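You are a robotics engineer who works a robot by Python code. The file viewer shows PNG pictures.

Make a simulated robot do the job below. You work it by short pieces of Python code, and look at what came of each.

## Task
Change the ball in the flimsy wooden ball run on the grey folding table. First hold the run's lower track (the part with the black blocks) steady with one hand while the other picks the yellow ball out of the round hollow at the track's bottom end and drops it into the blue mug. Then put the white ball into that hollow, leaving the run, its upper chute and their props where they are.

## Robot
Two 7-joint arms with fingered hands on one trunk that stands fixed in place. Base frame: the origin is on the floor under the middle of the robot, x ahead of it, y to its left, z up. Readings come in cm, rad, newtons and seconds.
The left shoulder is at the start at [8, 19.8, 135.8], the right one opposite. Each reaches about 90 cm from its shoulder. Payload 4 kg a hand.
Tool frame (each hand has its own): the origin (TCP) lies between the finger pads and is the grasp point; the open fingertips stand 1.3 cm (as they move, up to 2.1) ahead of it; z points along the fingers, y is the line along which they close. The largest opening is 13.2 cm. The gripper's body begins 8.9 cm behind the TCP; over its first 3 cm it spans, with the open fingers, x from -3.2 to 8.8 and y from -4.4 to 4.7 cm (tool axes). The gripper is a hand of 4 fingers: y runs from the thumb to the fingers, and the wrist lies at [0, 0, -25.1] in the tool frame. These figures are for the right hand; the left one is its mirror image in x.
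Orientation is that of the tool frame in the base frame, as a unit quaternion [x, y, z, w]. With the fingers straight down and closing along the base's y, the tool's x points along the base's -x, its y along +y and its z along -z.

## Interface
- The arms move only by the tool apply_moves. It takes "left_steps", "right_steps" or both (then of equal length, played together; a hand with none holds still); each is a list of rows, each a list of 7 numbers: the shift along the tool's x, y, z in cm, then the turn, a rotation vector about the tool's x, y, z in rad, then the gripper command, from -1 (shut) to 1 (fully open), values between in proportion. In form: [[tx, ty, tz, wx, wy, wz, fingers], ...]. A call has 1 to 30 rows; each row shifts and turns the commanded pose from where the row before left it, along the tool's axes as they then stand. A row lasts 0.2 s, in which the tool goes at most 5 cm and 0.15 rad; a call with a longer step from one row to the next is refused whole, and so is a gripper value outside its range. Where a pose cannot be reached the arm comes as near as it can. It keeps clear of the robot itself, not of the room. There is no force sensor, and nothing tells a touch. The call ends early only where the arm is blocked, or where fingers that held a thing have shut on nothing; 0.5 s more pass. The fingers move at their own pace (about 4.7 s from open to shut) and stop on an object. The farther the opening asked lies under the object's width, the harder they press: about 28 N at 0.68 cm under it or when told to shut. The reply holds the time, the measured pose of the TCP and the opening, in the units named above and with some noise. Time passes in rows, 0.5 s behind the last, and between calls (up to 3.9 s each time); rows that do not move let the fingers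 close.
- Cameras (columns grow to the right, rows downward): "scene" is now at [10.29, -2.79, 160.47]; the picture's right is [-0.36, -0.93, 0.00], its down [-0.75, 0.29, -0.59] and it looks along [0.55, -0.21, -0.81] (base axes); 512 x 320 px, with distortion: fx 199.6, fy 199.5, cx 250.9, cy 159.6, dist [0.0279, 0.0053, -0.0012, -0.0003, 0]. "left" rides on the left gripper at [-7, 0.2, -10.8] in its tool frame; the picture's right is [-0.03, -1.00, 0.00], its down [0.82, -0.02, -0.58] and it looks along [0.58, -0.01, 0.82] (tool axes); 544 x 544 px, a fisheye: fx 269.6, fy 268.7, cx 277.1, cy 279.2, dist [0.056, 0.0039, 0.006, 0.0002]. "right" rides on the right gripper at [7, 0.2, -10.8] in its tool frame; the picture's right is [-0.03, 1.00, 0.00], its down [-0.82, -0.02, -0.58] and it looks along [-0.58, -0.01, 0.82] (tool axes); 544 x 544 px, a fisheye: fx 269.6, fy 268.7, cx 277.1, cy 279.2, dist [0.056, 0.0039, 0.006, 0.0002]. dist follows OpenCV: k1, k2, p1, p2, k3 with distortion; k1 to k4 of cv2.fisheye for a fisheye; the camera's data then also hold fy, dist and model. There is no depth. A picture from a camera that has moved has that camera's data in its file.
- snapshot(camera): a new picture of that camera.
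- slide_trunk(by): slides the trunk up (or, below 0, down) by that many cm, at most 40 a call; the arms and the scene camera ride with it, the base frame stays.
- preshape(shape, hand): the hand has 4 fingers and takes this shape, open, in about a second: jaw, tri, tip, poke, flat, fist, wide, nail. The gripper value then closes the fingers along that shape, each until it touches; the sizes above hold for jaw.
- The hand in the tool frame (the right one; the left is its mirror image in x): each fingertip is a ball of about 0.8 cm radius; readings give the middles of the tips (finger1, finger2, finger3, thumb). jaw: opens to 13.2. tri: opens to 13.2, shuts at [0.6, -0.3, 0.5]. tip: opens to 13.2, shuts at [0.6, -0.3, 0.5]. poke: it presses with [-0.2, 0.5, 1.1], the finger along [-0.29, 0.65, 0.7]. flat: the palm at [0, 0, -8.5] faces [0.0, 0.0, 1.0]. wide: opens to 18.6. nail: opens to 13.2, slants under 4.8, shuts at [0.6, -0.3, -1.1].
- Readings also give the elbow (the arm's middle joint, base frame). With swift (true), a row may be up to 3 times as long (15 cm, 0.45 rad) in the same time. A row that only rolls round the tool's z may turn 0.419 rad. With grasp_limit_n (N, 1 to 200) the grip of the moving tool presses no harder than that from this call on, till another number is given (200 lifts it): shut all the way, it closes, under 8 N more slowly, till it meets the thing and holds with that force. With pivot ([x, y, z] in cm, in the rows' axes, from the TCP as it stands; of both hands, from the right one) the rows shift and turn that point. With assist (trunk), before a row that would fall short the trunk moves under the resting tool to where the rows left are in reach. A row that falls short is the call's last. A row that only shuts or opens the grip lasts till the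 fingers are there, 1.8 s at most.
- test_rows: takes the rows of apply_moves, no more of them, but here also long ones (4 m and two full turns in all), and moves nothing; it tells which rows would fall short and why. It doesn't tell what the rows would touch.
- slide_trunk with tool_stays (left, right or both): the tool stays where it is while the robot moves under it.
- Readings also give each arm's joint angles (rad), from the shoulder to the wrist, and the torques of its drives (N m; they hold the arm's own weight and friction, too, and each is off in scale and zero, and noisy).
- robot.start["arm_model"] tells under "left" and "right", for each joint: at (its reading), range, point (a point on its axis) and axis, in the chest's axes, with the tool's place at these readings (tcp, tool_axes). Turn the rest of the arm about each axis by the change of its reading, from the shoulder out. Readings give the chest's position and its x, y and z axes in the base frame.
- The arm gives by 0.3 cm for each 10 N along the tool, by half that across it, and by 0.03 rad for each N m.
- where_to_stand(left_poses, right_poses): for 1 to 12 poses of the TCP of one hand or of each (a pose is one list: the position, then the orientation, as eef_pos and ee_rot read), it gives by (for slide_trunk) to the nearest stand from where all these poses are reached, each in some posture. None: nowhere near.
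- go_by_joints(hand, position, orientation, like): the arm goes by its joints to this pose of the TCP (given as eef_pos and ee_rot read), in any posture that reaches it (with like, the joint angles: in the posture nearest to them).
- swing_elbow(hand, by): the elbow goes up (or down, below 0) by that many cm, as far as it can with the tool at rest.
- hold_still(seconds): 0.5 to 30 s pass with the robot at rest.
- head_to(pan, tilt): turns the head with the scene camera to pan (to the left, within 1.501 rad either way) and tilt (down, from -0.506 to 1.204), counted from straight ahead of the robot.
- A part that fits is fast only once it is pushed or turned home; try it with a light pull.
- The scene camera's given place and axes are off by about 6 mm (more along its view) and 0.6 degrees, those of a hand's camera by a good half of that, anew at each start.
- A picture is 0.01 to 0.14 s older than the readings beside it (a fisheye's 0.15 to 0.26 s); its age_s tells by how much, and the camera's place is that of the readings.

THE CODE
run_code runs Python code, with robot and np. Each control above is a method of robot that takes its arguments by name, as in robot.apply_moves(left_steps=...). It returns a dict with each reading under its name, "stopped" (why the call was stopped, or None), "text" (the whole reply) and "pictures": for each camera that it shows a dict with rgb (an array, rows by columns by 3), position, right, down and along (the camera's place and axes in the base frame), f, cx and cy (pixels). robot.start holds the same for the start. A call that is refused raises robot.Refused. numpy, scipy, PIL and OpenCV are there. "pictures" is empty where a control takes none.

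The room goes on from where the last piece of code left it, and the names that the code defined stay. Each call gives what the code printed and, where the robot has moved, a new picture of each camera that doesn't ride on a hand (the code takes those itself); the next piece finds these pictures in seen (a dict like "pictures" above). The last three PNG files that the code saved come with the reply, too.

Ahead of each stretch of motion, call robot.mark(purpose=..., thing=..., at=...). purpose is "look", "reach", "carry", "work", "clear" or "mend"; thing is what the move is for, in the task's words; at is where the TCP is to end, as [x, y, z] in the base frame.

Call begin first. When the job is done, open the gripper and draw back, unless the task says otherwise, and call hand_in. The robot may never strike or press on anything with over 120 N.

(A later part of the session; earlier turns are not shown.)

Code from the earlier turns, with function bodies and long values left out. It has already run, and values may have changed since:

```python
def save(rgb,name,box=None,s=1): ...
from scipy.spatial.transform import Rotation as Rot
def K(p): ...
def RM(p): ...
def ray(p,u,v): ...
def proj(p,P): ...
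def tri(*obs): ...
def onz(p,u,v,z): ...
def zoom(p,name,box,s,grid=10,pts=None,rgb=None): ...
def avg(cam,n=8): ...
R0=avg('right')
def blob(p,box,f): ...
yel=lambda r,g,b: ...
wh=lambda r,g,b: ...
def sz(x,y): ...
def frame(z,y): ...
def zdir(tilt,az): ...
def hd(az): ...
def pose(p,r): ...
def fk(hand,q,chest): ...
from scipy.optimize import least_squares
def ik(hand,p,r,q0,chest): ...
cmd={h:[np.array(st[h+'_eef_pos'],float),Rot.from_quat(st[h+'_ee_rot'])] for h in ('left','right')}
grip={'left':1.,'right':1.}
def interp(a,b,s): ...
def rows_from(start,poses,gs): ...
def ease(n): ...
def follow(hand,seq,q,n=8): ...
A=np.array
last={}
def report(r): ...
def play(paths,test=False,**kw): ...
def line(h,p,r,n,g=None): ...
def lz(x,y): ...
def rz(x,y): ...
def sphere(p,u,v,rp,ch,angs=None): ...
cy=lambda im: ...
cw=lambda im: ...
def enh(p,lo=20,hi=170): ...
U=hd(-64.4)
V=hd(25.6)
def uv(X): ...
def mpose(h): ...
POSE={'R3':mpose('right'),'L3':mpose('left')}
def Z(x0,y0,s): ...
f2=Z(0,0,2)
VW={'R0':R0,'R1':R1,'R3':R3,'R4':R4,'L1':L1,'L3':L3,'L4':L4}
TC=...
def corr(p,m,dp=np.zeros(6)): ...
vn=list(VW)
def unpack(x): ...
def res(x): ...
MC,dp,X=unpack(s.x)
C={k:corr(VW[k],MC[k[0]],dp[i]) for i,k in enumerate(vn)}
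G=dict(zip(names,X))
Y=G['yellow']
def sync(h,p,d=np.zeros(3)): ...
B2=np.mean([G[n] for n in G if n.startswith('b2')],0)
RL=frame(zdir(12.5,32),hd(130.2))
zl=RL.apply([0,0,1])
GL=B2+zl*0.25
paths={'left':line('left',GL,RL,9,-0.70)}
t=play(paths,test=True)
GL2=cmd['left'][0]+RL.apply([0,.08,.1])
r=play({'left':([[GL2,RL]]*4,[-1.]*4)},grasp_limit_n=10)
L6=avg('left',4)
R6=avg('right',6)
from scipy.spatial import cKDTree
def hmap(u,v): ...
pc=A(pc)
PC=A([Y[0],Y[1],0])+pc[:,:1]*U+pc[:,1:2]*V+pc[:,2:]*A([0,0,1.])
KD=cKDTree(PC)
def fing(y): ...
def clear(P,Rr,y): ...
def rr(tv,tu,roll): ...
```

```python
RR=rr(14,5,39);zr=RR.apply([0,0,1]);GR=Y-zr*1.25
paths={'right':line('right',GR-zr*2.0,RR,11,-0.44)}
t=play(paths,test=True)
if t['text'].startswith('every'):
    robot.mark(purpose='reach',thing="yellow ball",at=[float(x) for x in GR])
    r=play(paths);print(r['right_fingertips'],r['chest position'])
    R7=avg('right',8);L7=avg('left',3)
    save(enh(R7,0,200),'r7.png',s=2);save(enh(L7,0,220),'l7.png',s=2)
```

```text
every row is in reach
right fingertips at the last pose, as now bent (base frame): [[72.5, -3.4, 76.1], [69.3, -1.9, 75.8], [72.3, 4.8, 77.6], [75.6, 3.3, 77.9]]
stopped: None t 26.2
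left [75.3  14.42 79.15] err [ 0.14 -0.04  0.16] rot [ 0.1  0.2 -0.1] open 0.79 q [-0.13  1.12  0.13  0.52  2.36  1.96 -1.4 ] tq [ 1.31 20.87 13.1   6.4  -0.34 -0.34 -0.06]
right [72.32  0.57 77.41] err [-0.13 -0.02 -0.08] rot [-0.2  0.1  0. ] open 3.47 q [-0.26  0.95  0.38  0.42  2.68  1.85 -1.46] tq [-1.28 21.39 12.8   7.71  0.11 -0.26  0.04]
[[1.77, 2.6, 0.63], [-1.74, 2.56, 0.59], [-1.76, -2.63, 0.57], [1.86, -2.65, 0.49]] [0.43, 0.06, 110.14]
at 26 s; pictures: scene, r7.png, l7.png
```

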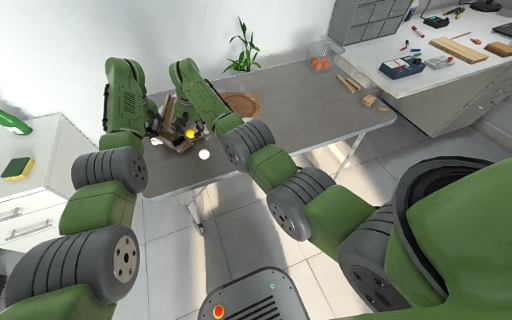

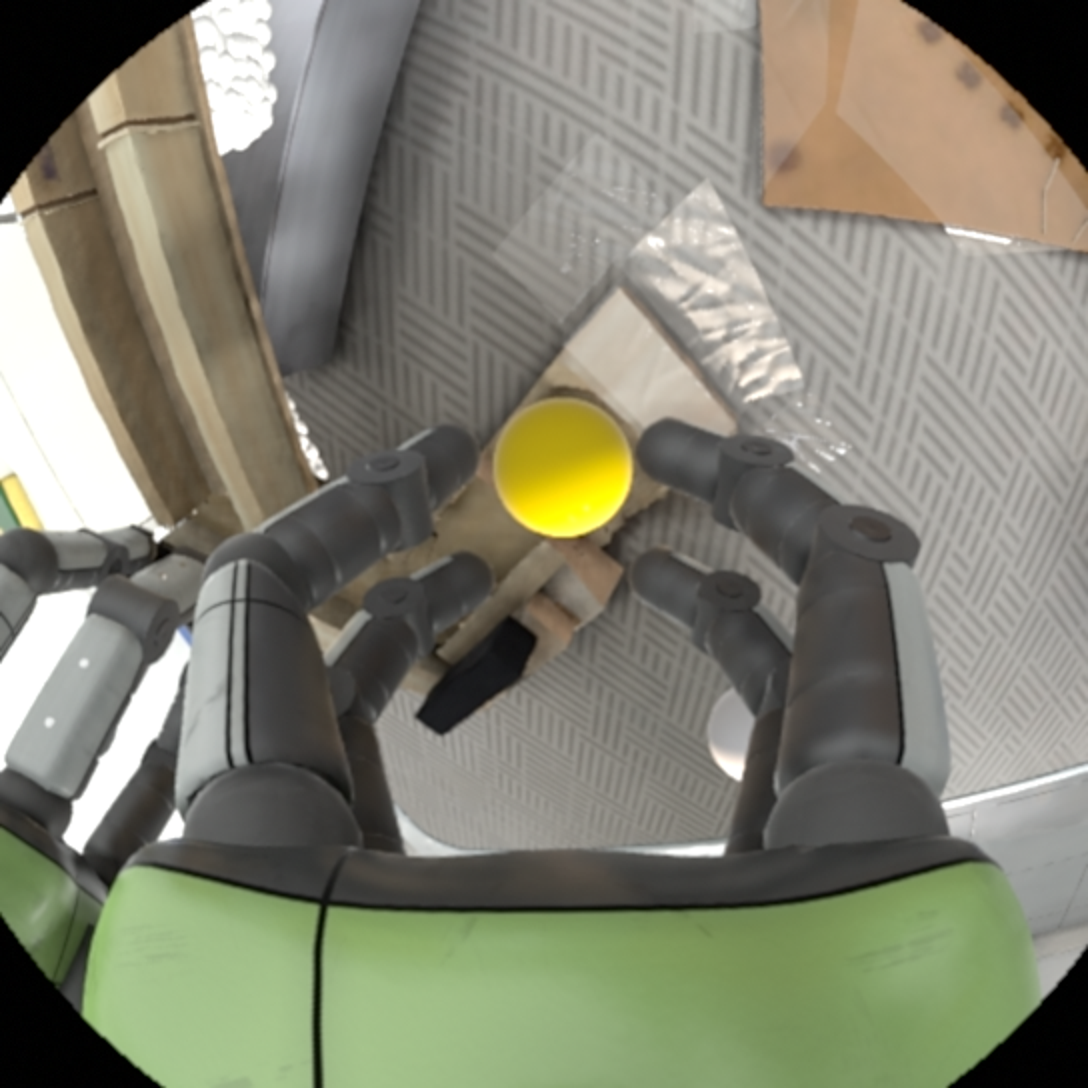

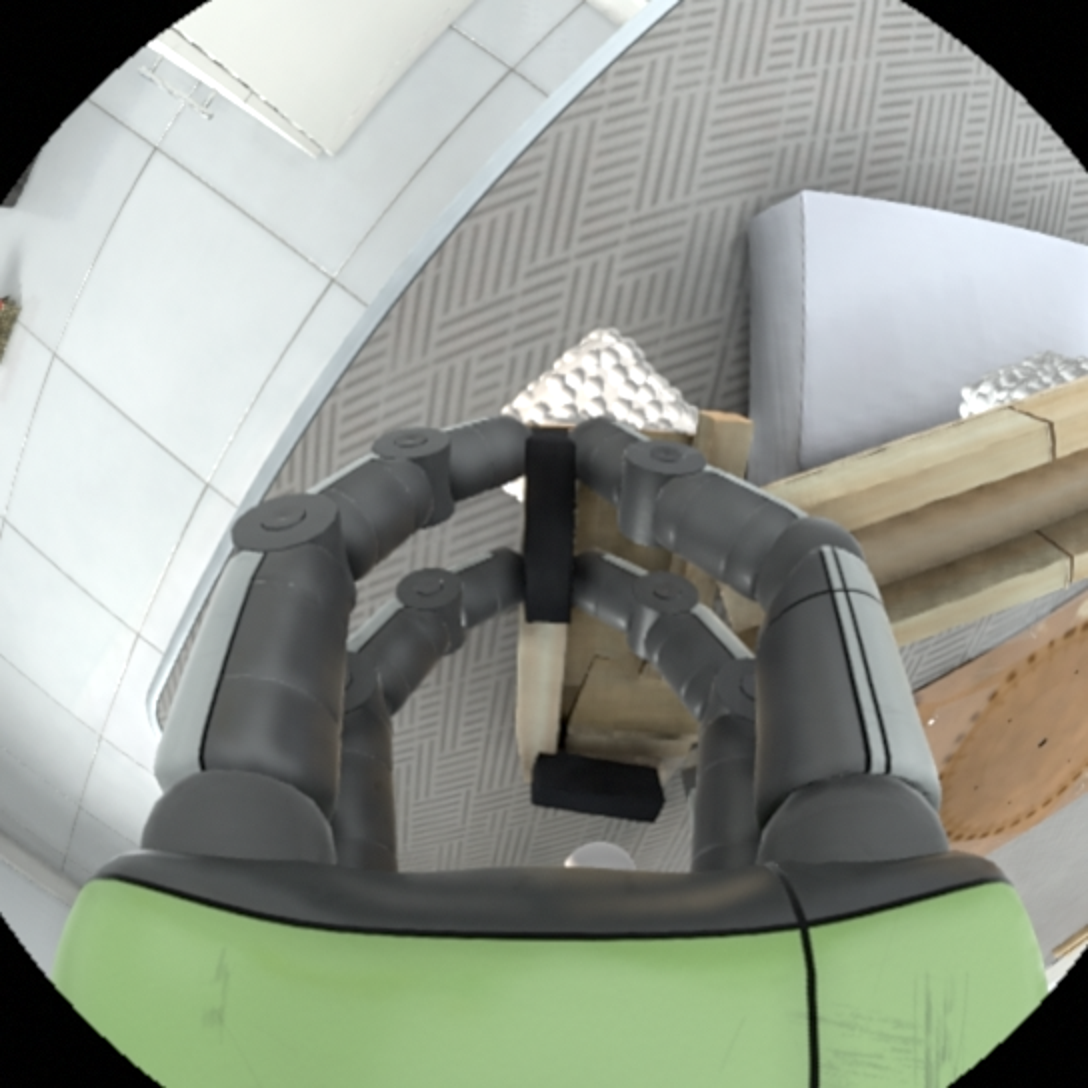

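```python
TR=corr(TC['R'],MC['R'])
def ball_tool(p,u,v,rp,ch,rad,angs=None):
    q=dict(TR,rgb=p['rgb']);s_,e=sphere(q,u,v,rp,ch,angs);o,d=ray(q,s_[0],s_[1]);return o+d*rad/np.sin(s_[2]),s_,e
for rad in (1.97,2.0): print(ball_tool(R7,281.5,233,35,cy,rad))
# tool pose from landmarks
def pnp(obs,guess):
    def f(x):
        P=guess[0]+x[:3];Rr=Rot.from_rotvec(x[3:])*guess[1]
        return np.r_[np.concatenate([proj(TR,Rr.inv().apply(G[n]-P))[0]-A(q) for n,q in obs.items()])/.8,x[:3]/.2,x[3:]/.004]
    s=least_squares(f,np.zeros(6),loss='soft_l1');print('pnp',s.x[:3],np.degrees(s.x[3:]),s.fun[:-6]);return [guess[0]+s.x[:3],Rot.from_rotvec(s.x[3:])*guess[1]]
yb=ball_tool(R7,281.5,233,35,cy,2)[1]
E=pnp({'yellow':yb[:2],'board corner':f2(764,206),'tape corner':f2(709,178),'plate far':f2(618,285),'b1 top corner in':f2(416,717),'b1 top corner out':f2(442,737)},cmd['right'])
print(E[1].inv().apply(Y-E[0]))
zoom(R7,'r7.png',(190,160,360,340),6,rgb=enh(R7,0,160))
# mug rim
rimR1=[f2(*q) for q in [(88,110),(100,158),(130,198),(170,222),(215,229),(260,220),(295,190),(313,145),(314,95),(300,50),(275,15)]]
zoom(R0,'m0.png',(225,280,300,365),12,rgb=enh(R0,0,220))
rimR0=[f2(*q) for q in [(484,677),(575,677),(529,646),(529,707),(497,655),(561,655),(497,698),(561,699)]]
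def f(x): return np.r_[[np.linalg.norm(onz(C['R1'],*q,x[2])[:2]-x[:2])-x[3] for q in rimR1],[np.linalg.norm(onz(C['R0'],*q,x[2])[:2]-x[:2])-x[3] for q in rimR0]]
s=least_squares(f,[63,-21,81,4]);MUG=s.x;print('mug',MUG,s.fun)
zoom(C['R1'],'m1.png',(20,0,220,150),5,pts=[MUG[:3]+MUG[3]*hd(a) for a in range(0,360,15)])
```

```text
(array([0.16, 0.1 , 3.13]), array([280.96, 233.61,   0.13]), np.float64(0.13343347568331998))
(array([0.05, 0.1 , 3.34]), array([280.96, 233.61,   0.13]), np.float64(0.13343347568331998))
pnp [-0.04  0.14 -0.05] [-0.04 -0.   -0.02] [-0.07  0.56  1.59 -0.89 -0.78  1.71 -0.21 -0.21 -0.49 -1.05  0.53  0.21]
[0.1  0.09 3.19]
mug [ 62.44 -19.93  81.7    3.84] [-0.1   0.01  0.03 -0.01 -0.06  0.02  0.01 -0.06 -0.06 -0.02  0.02  0.
  0.04  0.04  0.01 -0.05  0.07  0.1  -0.01]
at 26 s; pictures: r7.png, m0.png, m1.png
```

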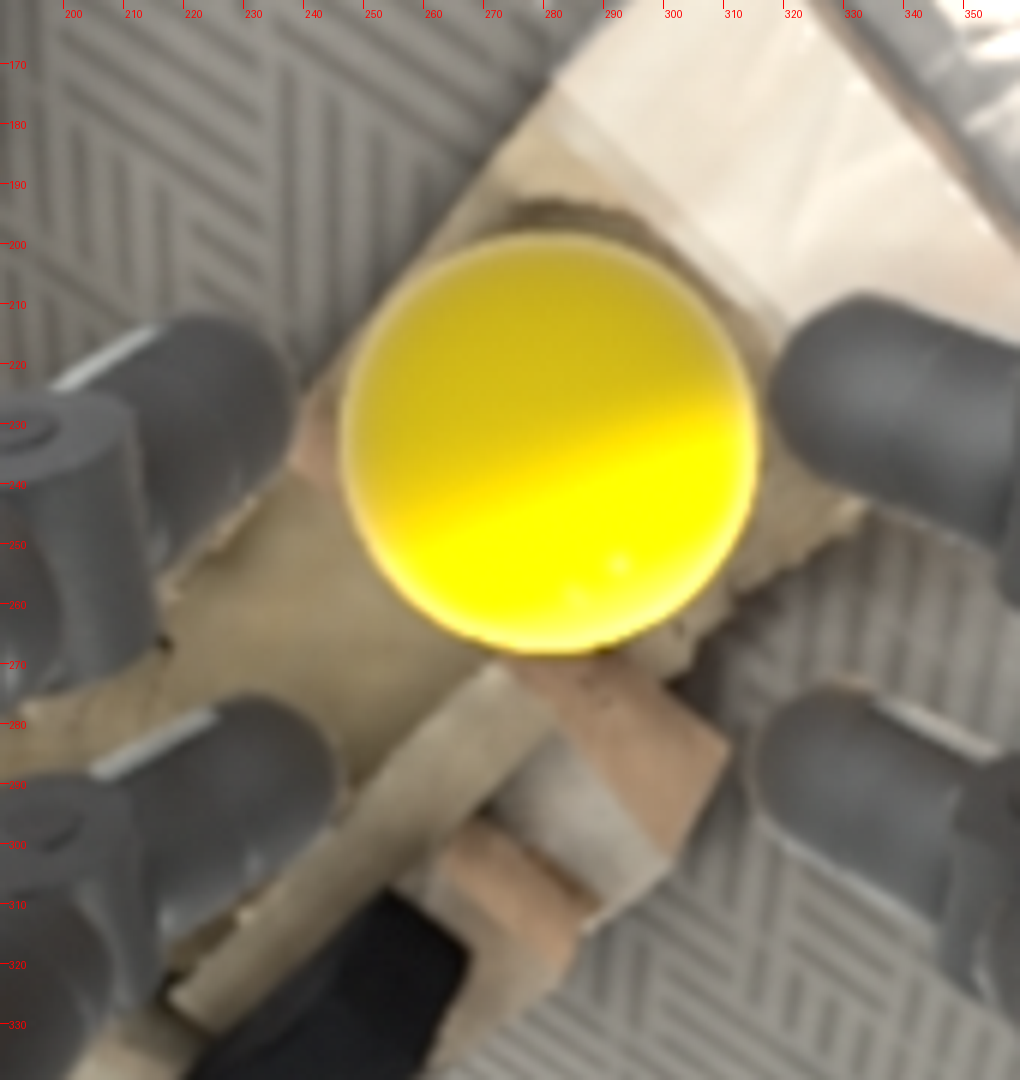

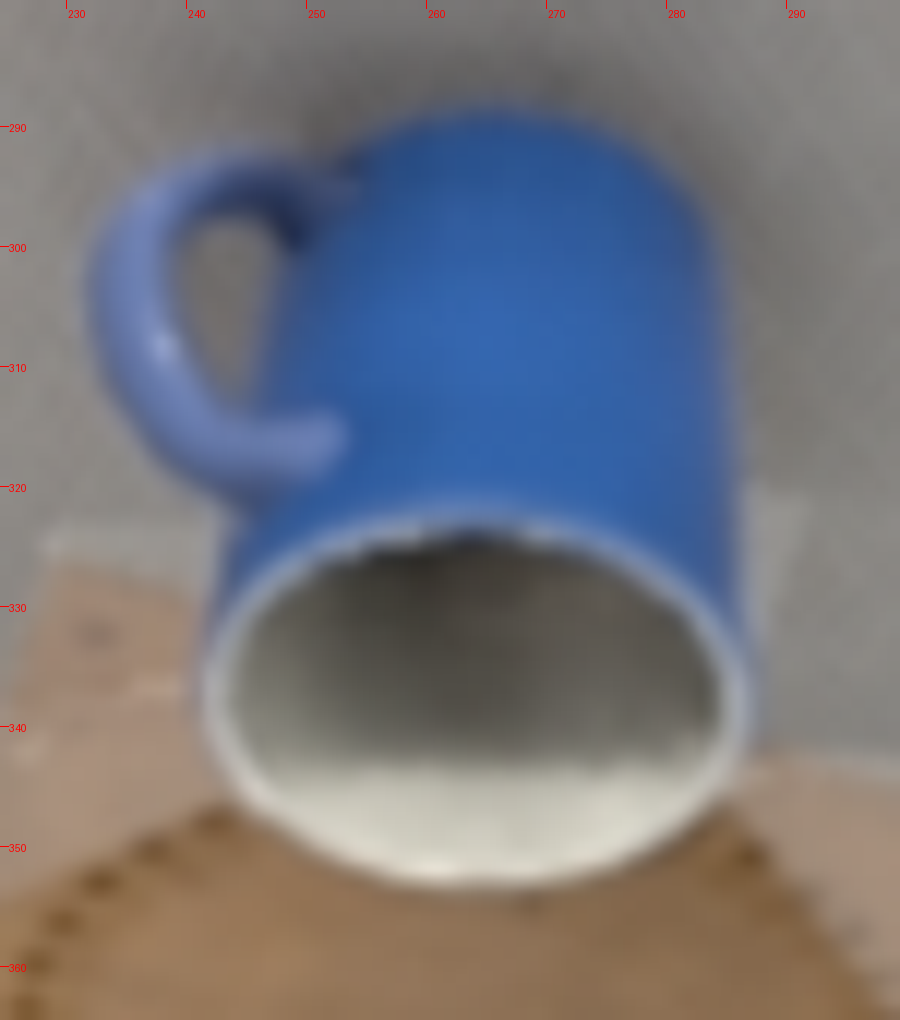

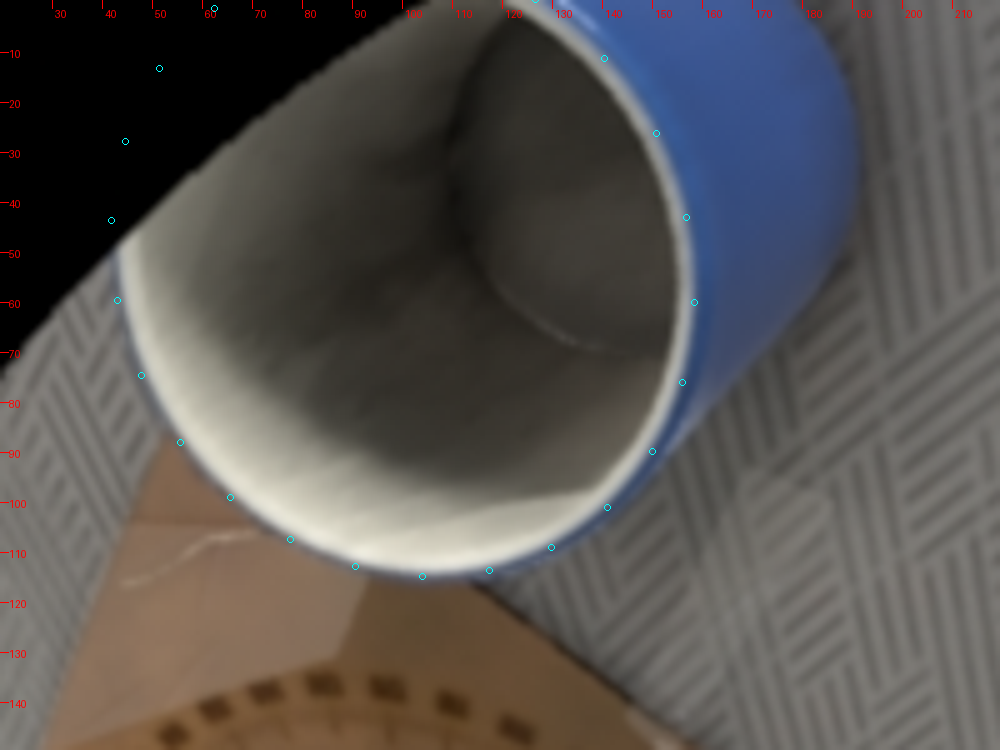

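```python
cmd['right']=E;RG=E[1]
GR=E[0]+RG.apply([.1,.09,2.0])
robot.mark(purpose='reach',thing="yellow ball",at=[float(x) for x in GR])
ps,gs=line('right',GR,RG,5)
r=play({'right':(ps+[ps[-1]]*4,gs+[gs[-1]]+[-1.]*3)},grasp_limit_n=6);print(r['right_fingertips'])
R8=avg('right',6)
print(ball_tool(R8,280,250,39,cy,1.98,list(range(60,125,5))+list(range(235,305,5))+[0,5,355,175,180,185]))
zoom(R8,'r8.png',(150,110,400,380),4,rgb=enh(R8,0,170))
```

```text
stopped: None t 29.3
left [75.29 14.43 79.13] err [ 0.13 -0.03  0.14] rot [ 0.1  0.2 -0.1] open 0.79 q [-0.13  1.12  0.13  0.52  2.36  1.96 -1.4 ] tq [ 0.94 21.83 13.35  6.6  -0.23 -0.3  -0.07]
right [72.77  0.9  75.69] err [-0.06 -0.06  0.19] rot [ 0.   0.1 -0.1] open 1.71 q [-0.26  1.    0.29  0.4   2.72  1.77 -1.42] tq [-1.16 20.25 10.99  6.33  0.09 -0.28  0.  ]
[[1.77, 1.56, 0.51], [-1.82, 1.51, 0.53], [-1.79, -1.59, 0.55], [1.88, -1.6, 0.48]]
(array([ 0.02, -0.05,  1.33]), array([278.74, 250.91,   0.14]), np.float64(0.18127548530934373))
at 29 s; pictures: scene, r8.png
```

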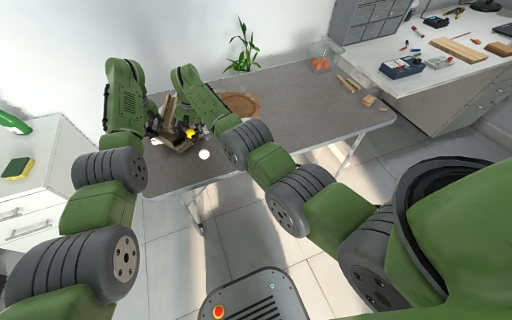

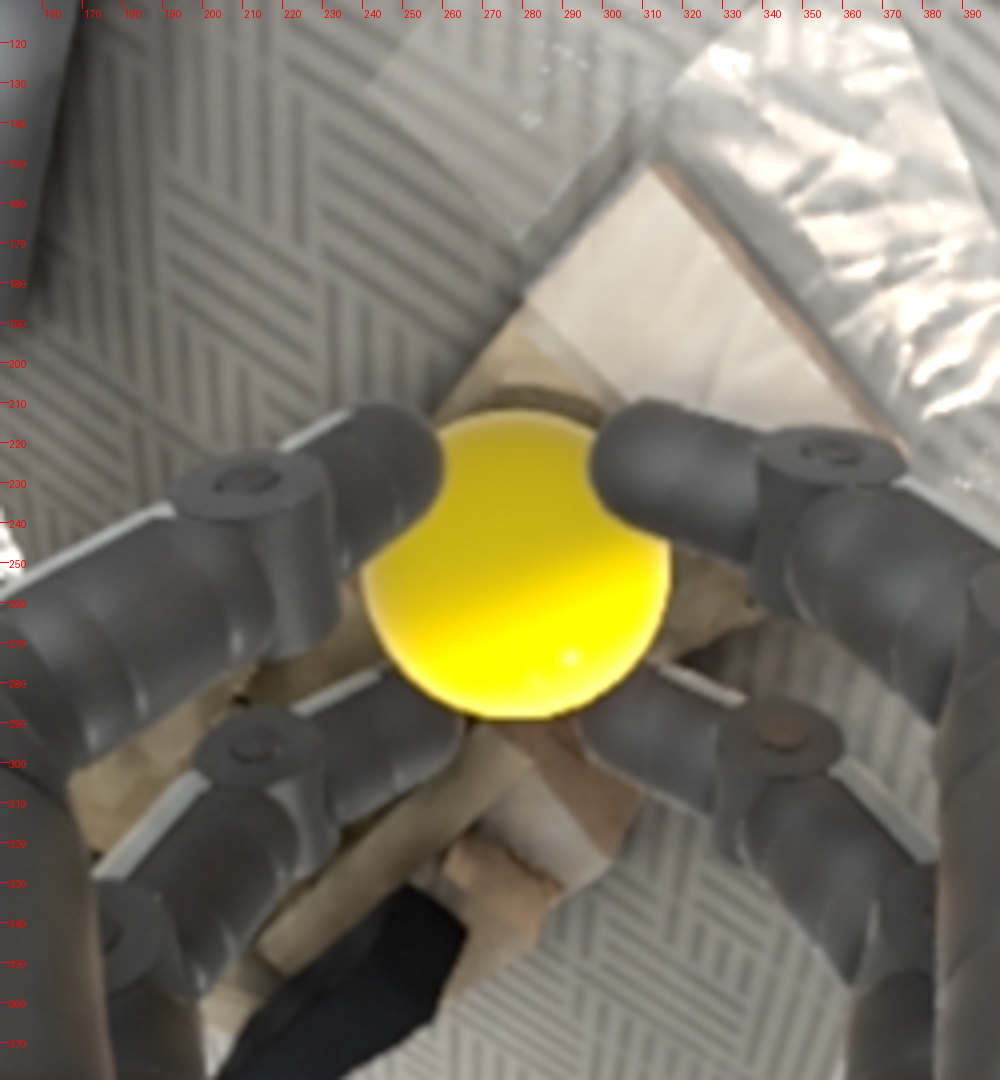

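```python
robot.mark(purpose='carry',thing="yellow ball",at=[62.4,-19.9,83.5])
r=play({'right':line('right',GR+[-.1,-.1,1.5],RG,5)});print(r['right_fingertips'])
AN=list(range(60,125,5))+list(range(245,295,5))+[0,5,10,15,20,160,165,170,175]
R9=avg('right',6)
print(ball_tool(R9,279,251,39,cy,1.98,AN))
zoom(R9,'r9.png',(150,110,400,380),4,rgb=enh(R9,0,170))
```

```text
stopped: None t 30.5
left [75.3  14.42 79.15] err [ 0.14 -0.04  0.16] rot [ 0.1  0.2 -0.1] open 0.79 q [-0.13  1.12  0.13  0.52  2.36  1.96 -1.4 ] tq [ 1.2  21.1  12.89  6.36 -0.31 -0.36 -0.04]
right [72.57  0.63 77.1 ] err [-0.16 -0.23  0.1 ] rot [-0.1  0.1 -0.1] open 1.5 q [-0.26  0.98  0.34  0.41  2.69  1.82 -1.44] tq [-0.96 21.75 12.41  6.98  0.09 -0.26  0.  ]
[[1.77, 1.56, 0.51], [-1.83, 1.55, 0.63], [-1.79, -1.59, 0.55], [1.88, -1.6, 0.48]]
(array([-0.  , -0.03,  1.43]), array([279.  , 250.27,   0.14]), np.float64(0.11434199360616806))
at 31 s; pictures: scene, r9.png
```

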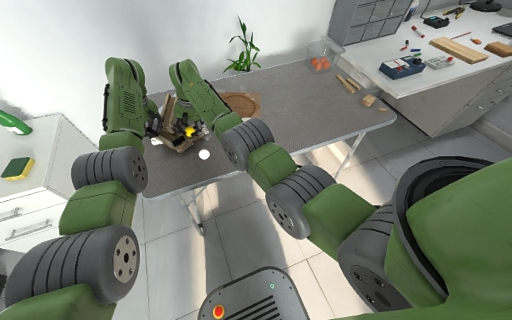

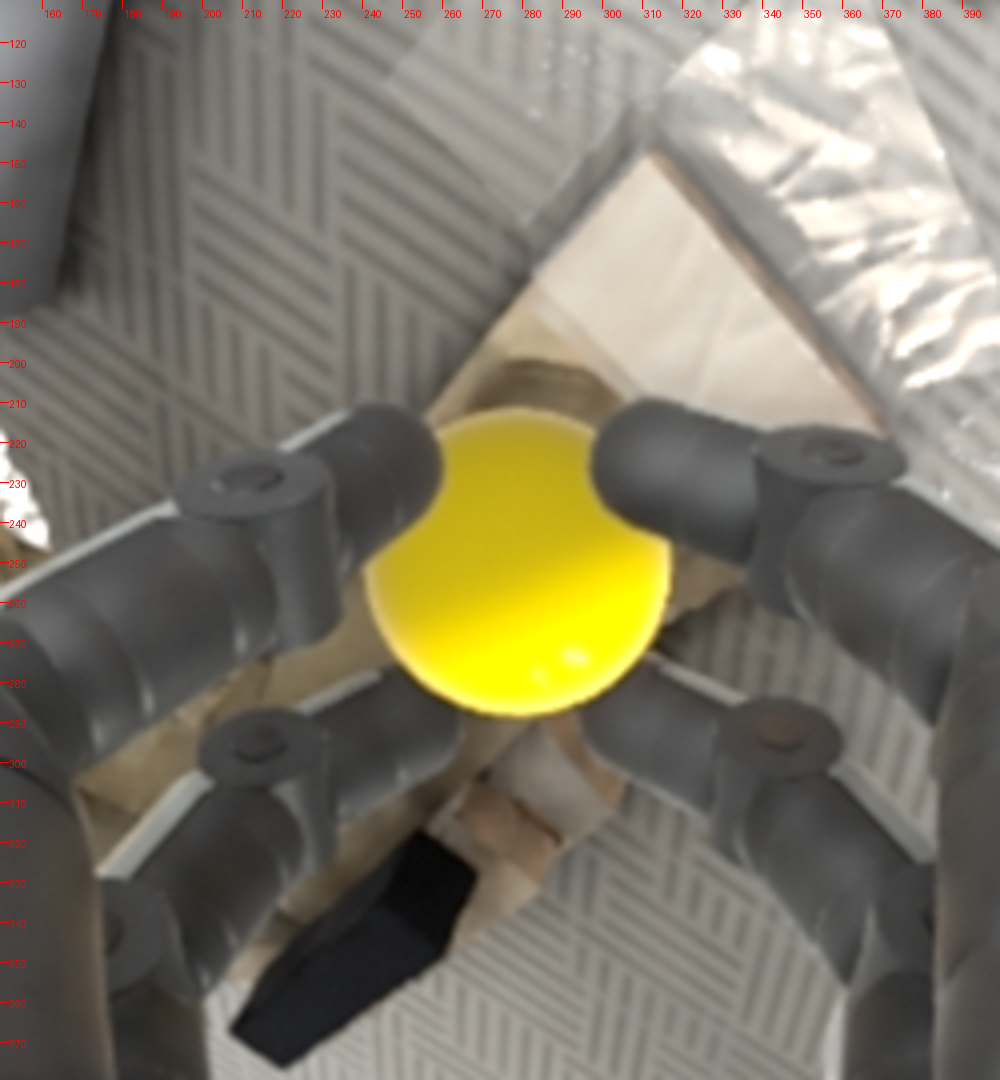

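```python
R9b=avg('right',6);print(ball_tool(R9b,279,251,39,cy,1.98,AN))
from scipy.special import comb
def bez(h,ctrl,r,n,g=None,rs=(0,1)):
    Pn=A([cmd[h][0]]+[A(c,float) for c in ctrl]);m=len(Pn)-1;t=np.linspace(0,1,400)
    cur=sum(comb(m,i)*(t**i*(1-t)**(m-i))[:,None]*Pn[i] for i in range(m+1));L=np.r_[0,np.cumsum(np.linalg.norm(np.diff(cur,axis=0),axis=1))];L/=L[-1]
    out=[]
    for s in ease(n):
        out.append([A([np.interp(s,L,cur[:,i]) for i in range(3)]),interp(cmd[h],[cmd[h][0],r],float(np.clip((s-rs[0])/(rs[1]-rs[0]),0,1)))[1]])
    return out,[grip[h] if g is None else g]*n
RMUG=frame(zdir(3,20),RG.apply([0,1,0]))
PM=A([MUG[0],MUG[1],82.15])-RMUG.apply([0,0,1.4])
c0=cmd['right'][0]
paths={'right':bez('right',[c0+[-.5,-.8,9],c0+[-2,-4,14],PM+[0,0,9],PM+[0,0,5],PM],RMUG,18,rs=(.15,.9))}
for P,Rr in paths['right'][0]:
    b=P+Rr.apply([0,0,1.4]);print(b,round(np.hypot(np.linalg.norm(b[:2]-MUG[:2])-3.65,b[2]-81.7)-2.2,2),clear(P,Rr,1.6).min().round(2))
t=play(paths,test=True)
```

```text
(array([-0.  , -0.03,  1.43]), array([279.01, 250.24,   0.14]), np.float64(0.10364282332844255))
[72.97  1.09 75.9 ] 18.49 1.3
[72.92  1.01 76.66] 18.19 1.41
[72.82  0.82 77.9 ] 17.72 1.74
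[72.61  0.44 79.54] 17.04 2.86
[72.24 -0.3  81.47] 16.09 4.65
[71.6  -1.56 83.45] 14.76 6.78
[70.69 -3.38 85.23] 13.06 9.0
[69.57 -5.63 86.65] 11.09 11.34
[68.32 -8.14 87.66] 9.03 13.74
[ 67.01 -10.76  88.25] 7.1 16.11
[ 65.73 -13.34  88.44] 5.49 17.67
[ 64.52 -15.76  88.18] 4.35 18.53
[ 63.49 -17.83  87.38] 3.62 19.01
[ 62.78 -19.24  85.99] 2.97 18.84
[ 62.5  -19.8   84.42] 2.24 18.12
[ 62.44 -19.92  83.18] 1.73 17.37
[ 62.44 -19.93  82.41] 1.52 16.88
[ 62.44 -19.93  82.15] 1.48 16.72
every row is in reach
right fingertips at the last pose, as now bent (base frame): [[63.3, -22.3, 83.1], [60.1, -20.7, 82.9], [61.4, -17.9, 83.1], [64.8, -19.5, 83.2]]
at 31 s; pictures: scene
```

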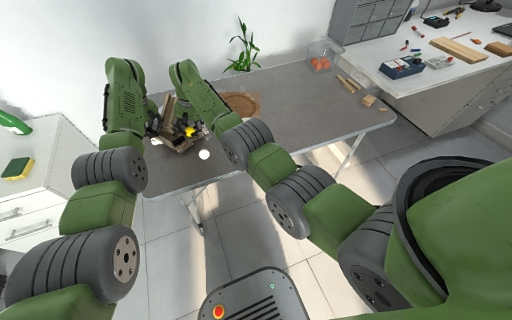

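```python
paths={'right':bez('right',[c0+[-.5,-.8,7],c0+[-2,-4,11.5],PM+[0,0,7.5],PM+[0,0,4],PM],RMUG,16,rs=(.15,.9))}
robot.mark(purpose='carry',thing="yellow ball to the blue mug",at=[float(x) for x in PM])
r=play(paths);print(r['right_fingertips'],r['chest position'])
R10=avg('right',4);L10=avg('left',4)
print(ball_tool(R10,279,251,39,cy,1.98,AN))
zoom(corr(R10,MC['R']),'r10.png',(0,0,544,544),2,grid=50,pts=[MUG[:3]+MUG[3]*hd(a) for a in range(0,360,15)])
save(L10['rgb'],'l10.png',s=2)
```

```text
stopped: None t 34.8
left [75.29 14.42 79.16] err [ 0.13 -0.04  0.17] rot [ 0.1  0.2 -0.1] open 0.74 q [-0.13  1.12  0.13  0.52  2.36  1.96 -1.4 ] tq [ 0.35 20.89 12.83  6.23  0.03 -0.13 -0.06]
right [ 62.39 -20.23  83.64] err [ 0.02 -0.28  0.09] rot [-0.1 -0.1  0.1] open 1.5 q [ 0.01  0.43  1.27  0.27  2.2   2.47 -2.11] tq [-1.34 17.6  12.01  7.07  0.05 -0.25  0.08]
[[1.77, 1.56, 0.51], [-1.75, 1.49, 0.48], [-1.79, -1.59, 0.55], [1.88, -1.6, 0.48]] [0.39, 0.01, 110.14]
(array([ 0.05, -0.06,  1.41]), array([278.5 , 249.64,   0.14]), np.float64(0.10887573912170143))
at 35 s; pictures: scene, r10.png, l10.png
```

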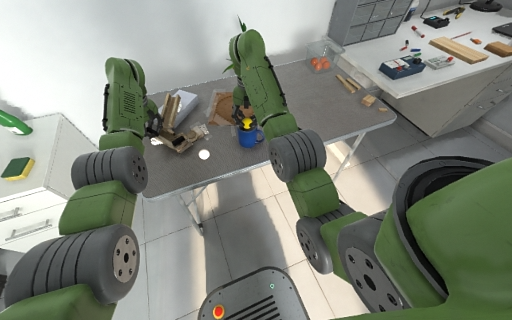

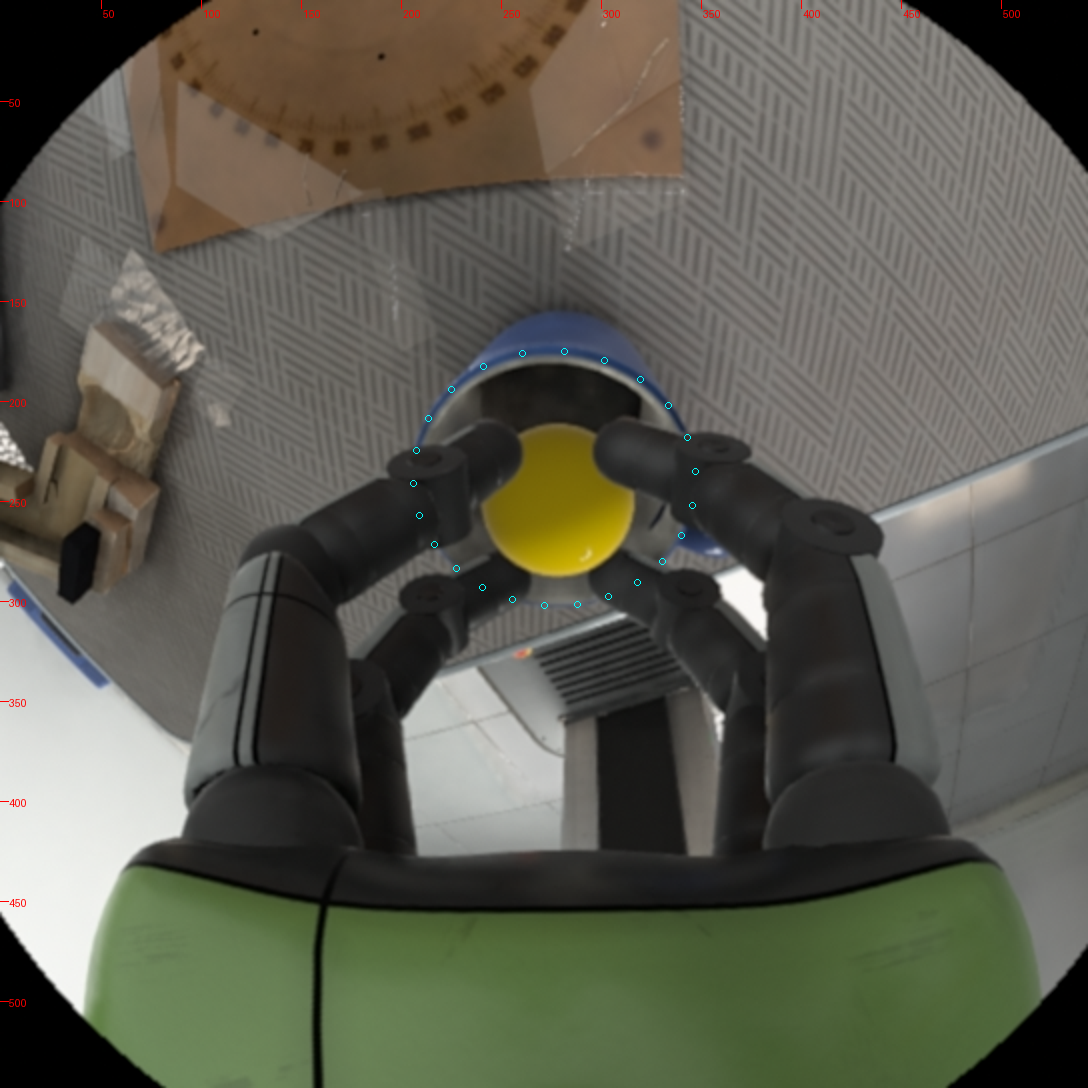

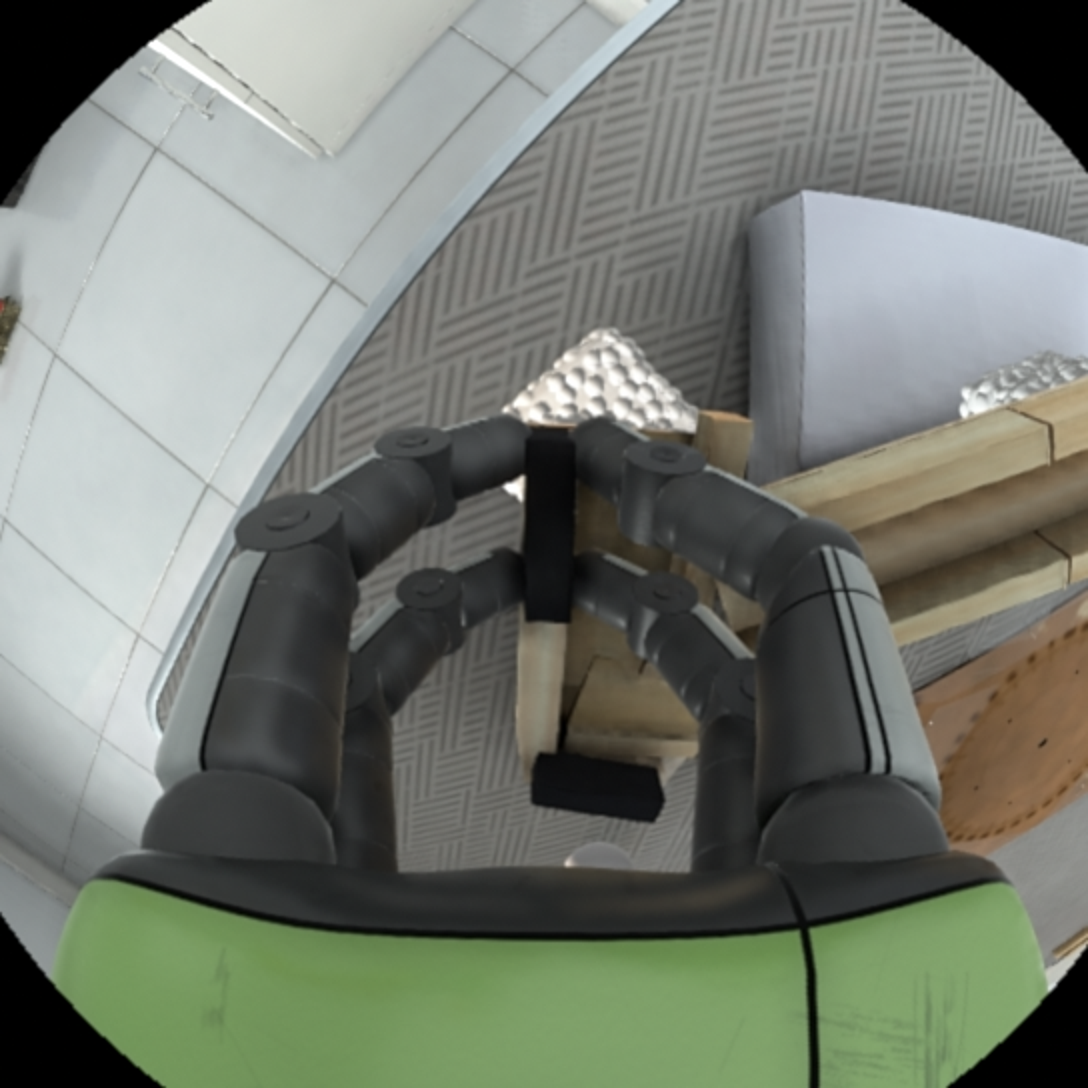

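```python
robot.mark(purpose='clear',thing="drop the yellow ball into the blue mug",at=[float(x) for x in PM])
r=play({'right':([cmd['right']]*2,[-.33]*2)})
R11=avg('right',6)
zoom(R11,'r11.png',(170,130,390,330),4,rgb=enh(R11,0,170))
zoom(corr(R11,MC['R']),'r11b.png',(0,140,130,290),7,rgb=enh(R11,0,170),pts=[[Y[0],Y[1],72.37]])
```

```text
stopped: None t 36.4
left [75.29 14.42 79.16] err [ 0.13 -0.04  0.17] rot [ 0.1  0.2 -0.1] open 0.74 q [-0.13  1.12  0.13  0.52  2.36  1.96 -1.4 ] tq [ 0.45 20.87 12.84  6.17  0.01 -0.15 -0.07]
right [ 62.39 -20.23  83.65] err [ 0.02 -0.28  0.1 ] rot [-0.1 -0.1  0.1] open 4.29 q [ 0.01  0.43  1.27  0.27  2.2   2.47 -2.11] tq [-1.46 16.95 11.83  7.52 -0.01 -0.21  0.08]
at 36 s; pictures: scene, r11.png, r11b.png
```

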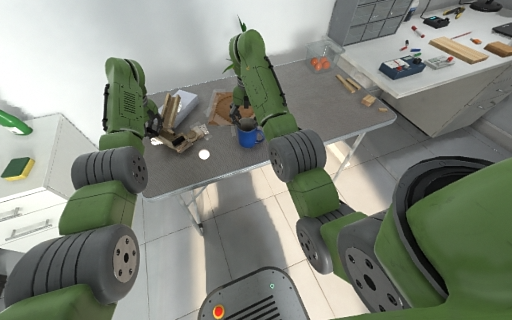

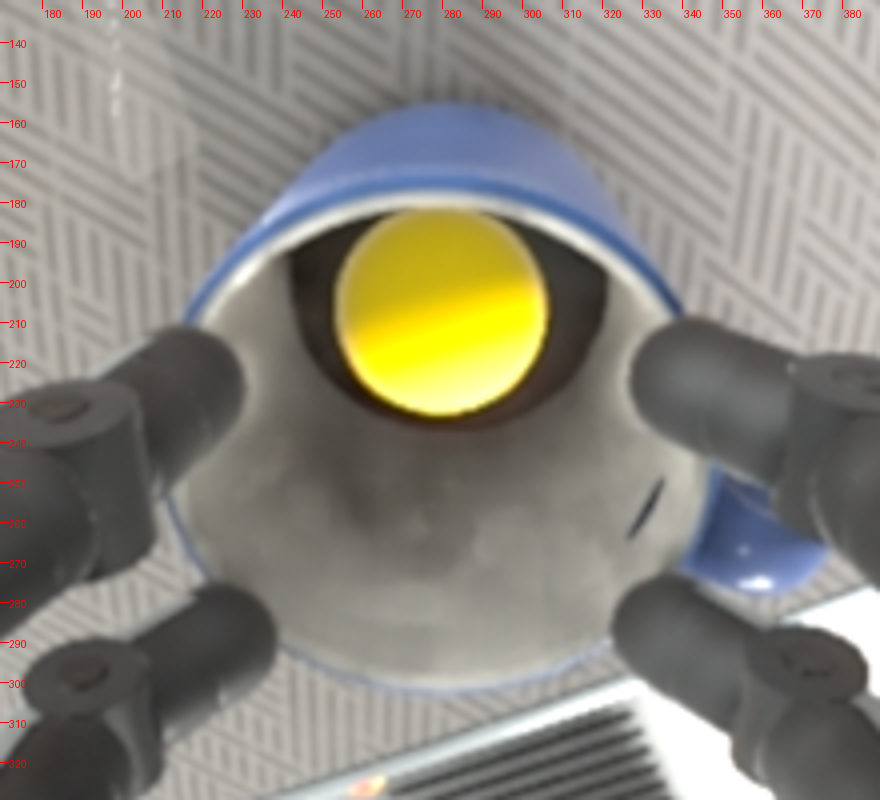

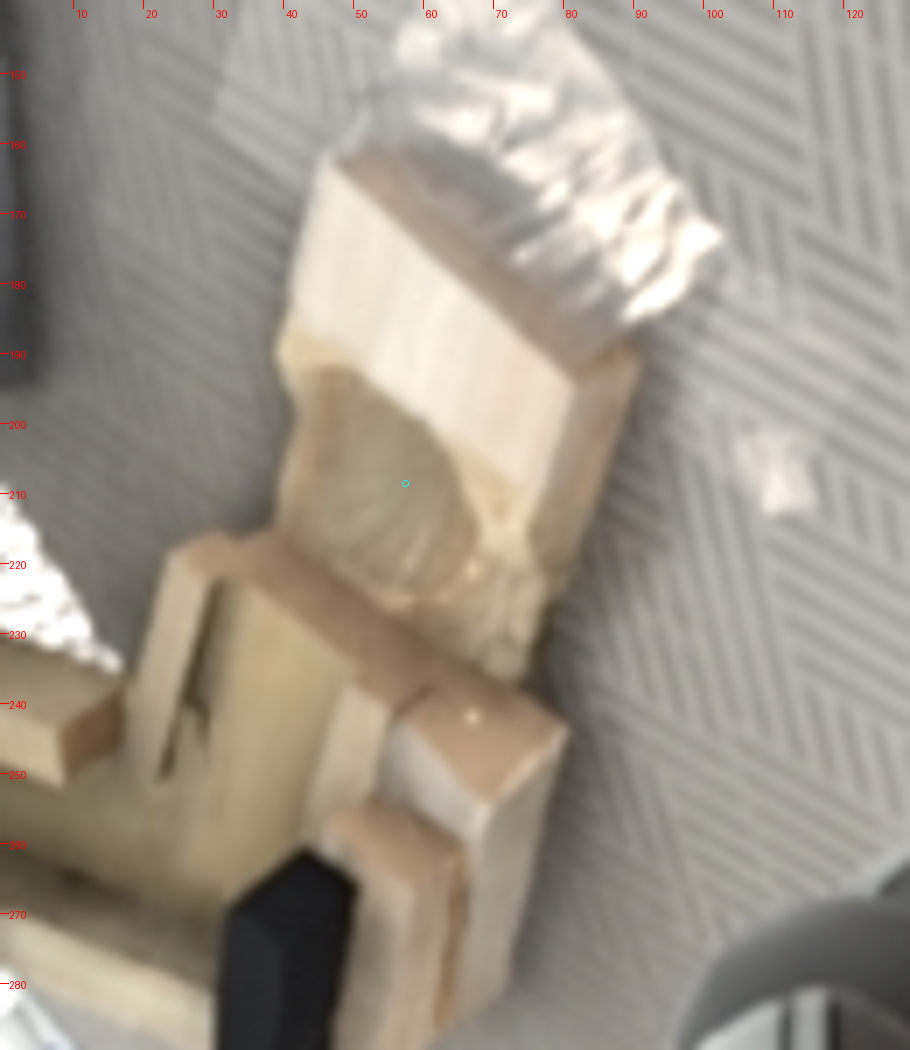

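```python
n=sync('right',R11);print(n[0]-cmd['right'][0]);cmd['right']=[(n[0]+cmd['right'][0]+mpose('right')[0])/3,cmd['right'][1]]
W=G['white'];RW=frame(zdir(9,40),RG.apply([0,1,0]));zw=RW.apply([0,0,1])
PW=W-zw*3.6;c0=cmd['right'][0]
paths={'right':bez('right',[c0+[0,.5,3],c0+[-1,10,3],PW-zw*7,PW],RW,13)}
for P,Rr in paths['right'][0]:
    f_=np.vstack(fing(2.95));X=P+Rr.apply(f_[:,:3]);dm=(np.hypot(np.linalg.norm(X[:,:2]-MUG[:2],axis=1)-3.65,np.maximum(X[:,2]-81.7,0))-.2-f_[:,3]).min()
    print(P,dm.round(2),clear(P,Rr,2.95).min().round(2))
t=play(paths,test=True)
if t['text'].startswith('every'):
    robot.mark(purpose='reach',thing="white ball",at=[float(x) for x in W-zw*1.1])
    r=play(paths);print(r['right_fingertips'],r['chest position'])
    R12=avg('right',6)
    q=proj(corr(R12,MC['R']),W)[0];print(q,ball_tool(R12,q[0],q[1],35,cw,2.0),ball_tool(R12,q[0],q[1],35,cw,2.03))
    save(R12['rgb'],'r12.png',s=2)
```

```text
[-0.11 -0.17  0.02]
[ 62.33 -20.01  83.91] 0.48 16.01
[ 62.28 -19.37  84.63] 1.22 16.13
[ 62.12 -17.96  85.27] 1.85 15.83
[ 61.87 -15.94  85.63] 2.14 15.19
[ 61.55 -13.52  85.66] 2.35 14.43
[ 61.18 -10.89  85.35] 2.59 13.71
[60.81 -8.25 84.66] 4.07 12.11
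[60.49 -5.85 83.54] 5.47 9.94
[60.28 -3.95 82.03] 6.85 8.05
[60.24 -2.75 80.35] 7.58 6.61
[60.31 -2.19 78.89] 7.82 5.64
[60.4  -2.   77.94] 7.94 5.09
[60.44 -1.96 77.61] 7.96 4.91
every row is in reach
right fingertips at the last pose, as now bent (base frame): [[60.9, -5.4, 76.7], [57.7, -3.9, 76.5], [60.1, 1.5, 77.3], [63.4, -0.1, 77.7]]
stopped: None t 39.3
left [75.28 14.43 79.15] err [ 0.12 -0.03  0.16] rot [0.2 0.1 0. ] open 0.75 q [-0.13  1.12  0.13  0.52  2.36  1.96 -1.4 ] tq [ 1.   21.46 12.57  6.1  -0.2  -0.29 -0.03]
right [60.5  -2.   77.44] err [ 0.06 -0.04 -0.17] rot [0.  0.3 0.1] open 4.29 q [-0.3   0.28  1.08  0.6   2.37  2.29 -1.66] tq [-1.02 16.16 12.79  7.63  0.14 -0.33  0.07]
[[1.78, 2.97, 0.66], [-1.79, 3.09, 0.59], [-1.78, -3.03, 0.59], [1.9, -2.95, 0.48]] [0.38, 0.05, 110.14]
[278.5  232.13] (array([0.13, 0.08, 3.74]), array([280.52, 229.67,   0.12]), np.float64(0.14376374105884387)) (array([0.02, 0.08, 3.96]), array([280.52, 229.67,   0.12]), np.float64(0.14376374105884387))
at 39 s; pictures: scene, r12.png
```

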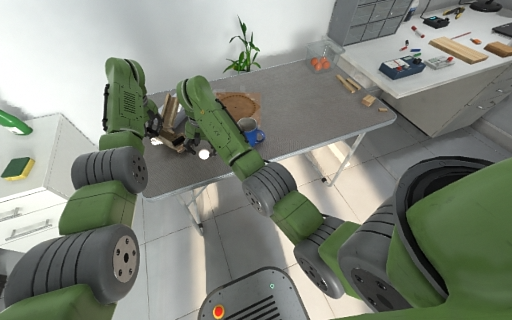

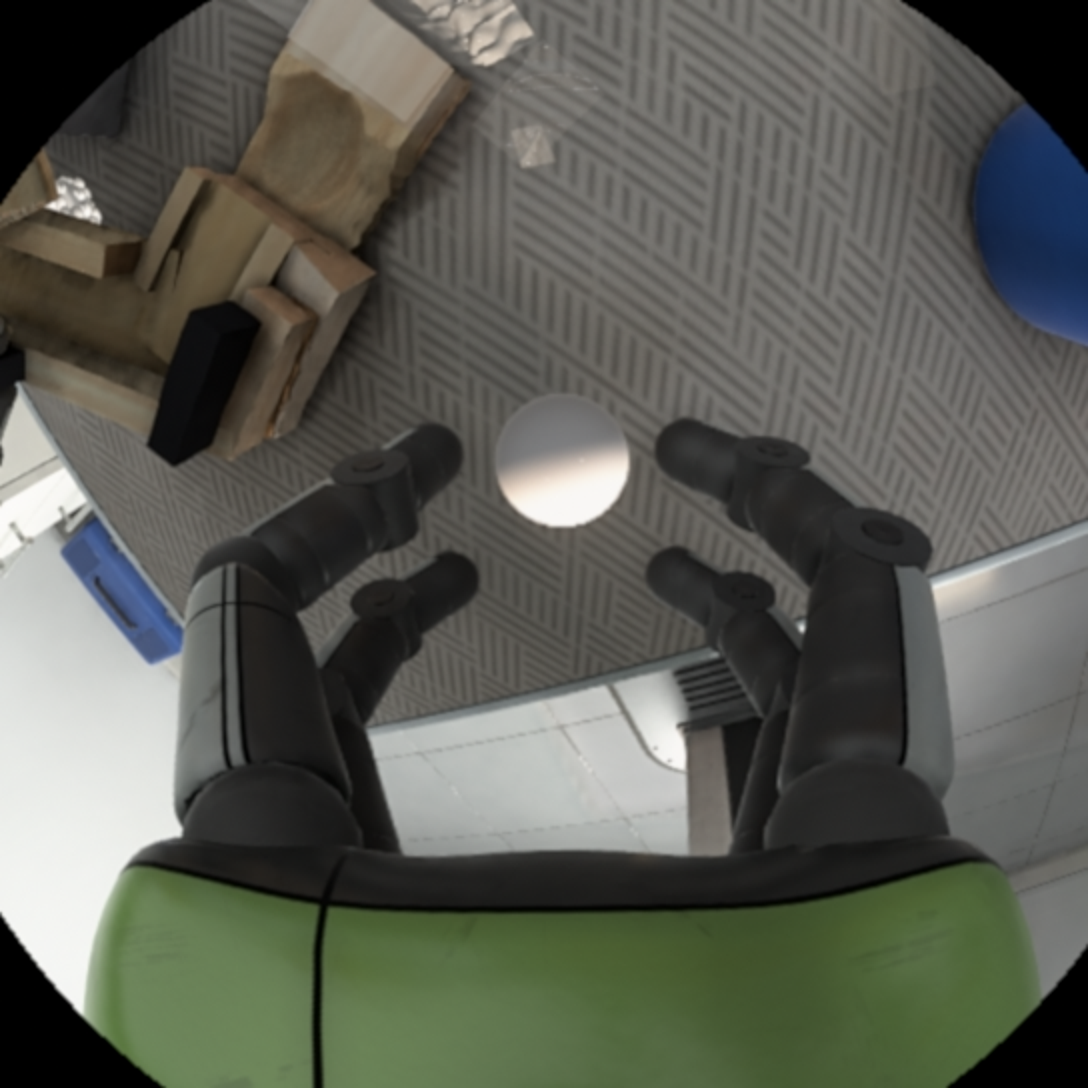

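```python
GW=cmd['right'][0]+RW.apply([.14,.07,2.52])
robot.mark(purpose='reach',thing="white ball",at=[float(x) for x in GW])
ps,gs=line('right',GW,RW,5,-.42)
r=play({'right':(ps+[ps[-1]]*4,gs+[gs[-1]]+[-1.]*3)},grasp_limit_n=6);print(r['right_fingertips'])
R13=avg('right',6)
print(ball_tool(R13,279,252,39,cw,2.0,AN))
zoom(R13,'r13.png',(150,110,400,380),4)
zoom(corr(R12,MC['R']),'r12.png',(70,0,250,170),6,rgb=enh(R12,0,160),pts=[[Y[0],Y[1],72.37]]+[A([Y[0],Y[1],72.9])+1.5*hd(a) for a in range(0,360,30)])
```

```text
stopped: None t 42.2
left [75.28 14.43 79.15] err [ 0.12 -0.03  0.16] rot [0.2 0.1 0. ] open 0.75 q [-0.13  1.13  0.13  0.52  2.36  1.96 -1.4 ] tq [ 0.99 21.03 12.93  6.22 -0.24 -0.22 -0.08]
right [60.71 -1.75 75.16] err [-0.13  0.08  0.04] rot [0.2 0.  0.1] open 1.98 q [-0.3   0.28  1.02  0.62  2.41  2.22 -1.61] tq [-1.61 16.45 12.51  6.98  0.05 -0.27  0.03]
[[1.78, 1.65, 0.54], [-1.88, 1.64, 0.51], [-1.78, -1.68, 0.57], [1.92, -1.69, 0.49]]
(array([-0.03, -0.01,  1.01]), array([279.64, 254.56,   0.14]), np.float64(0.09553656210562547))
at 42 s; pictures: scene, r13.png, r12.png
```

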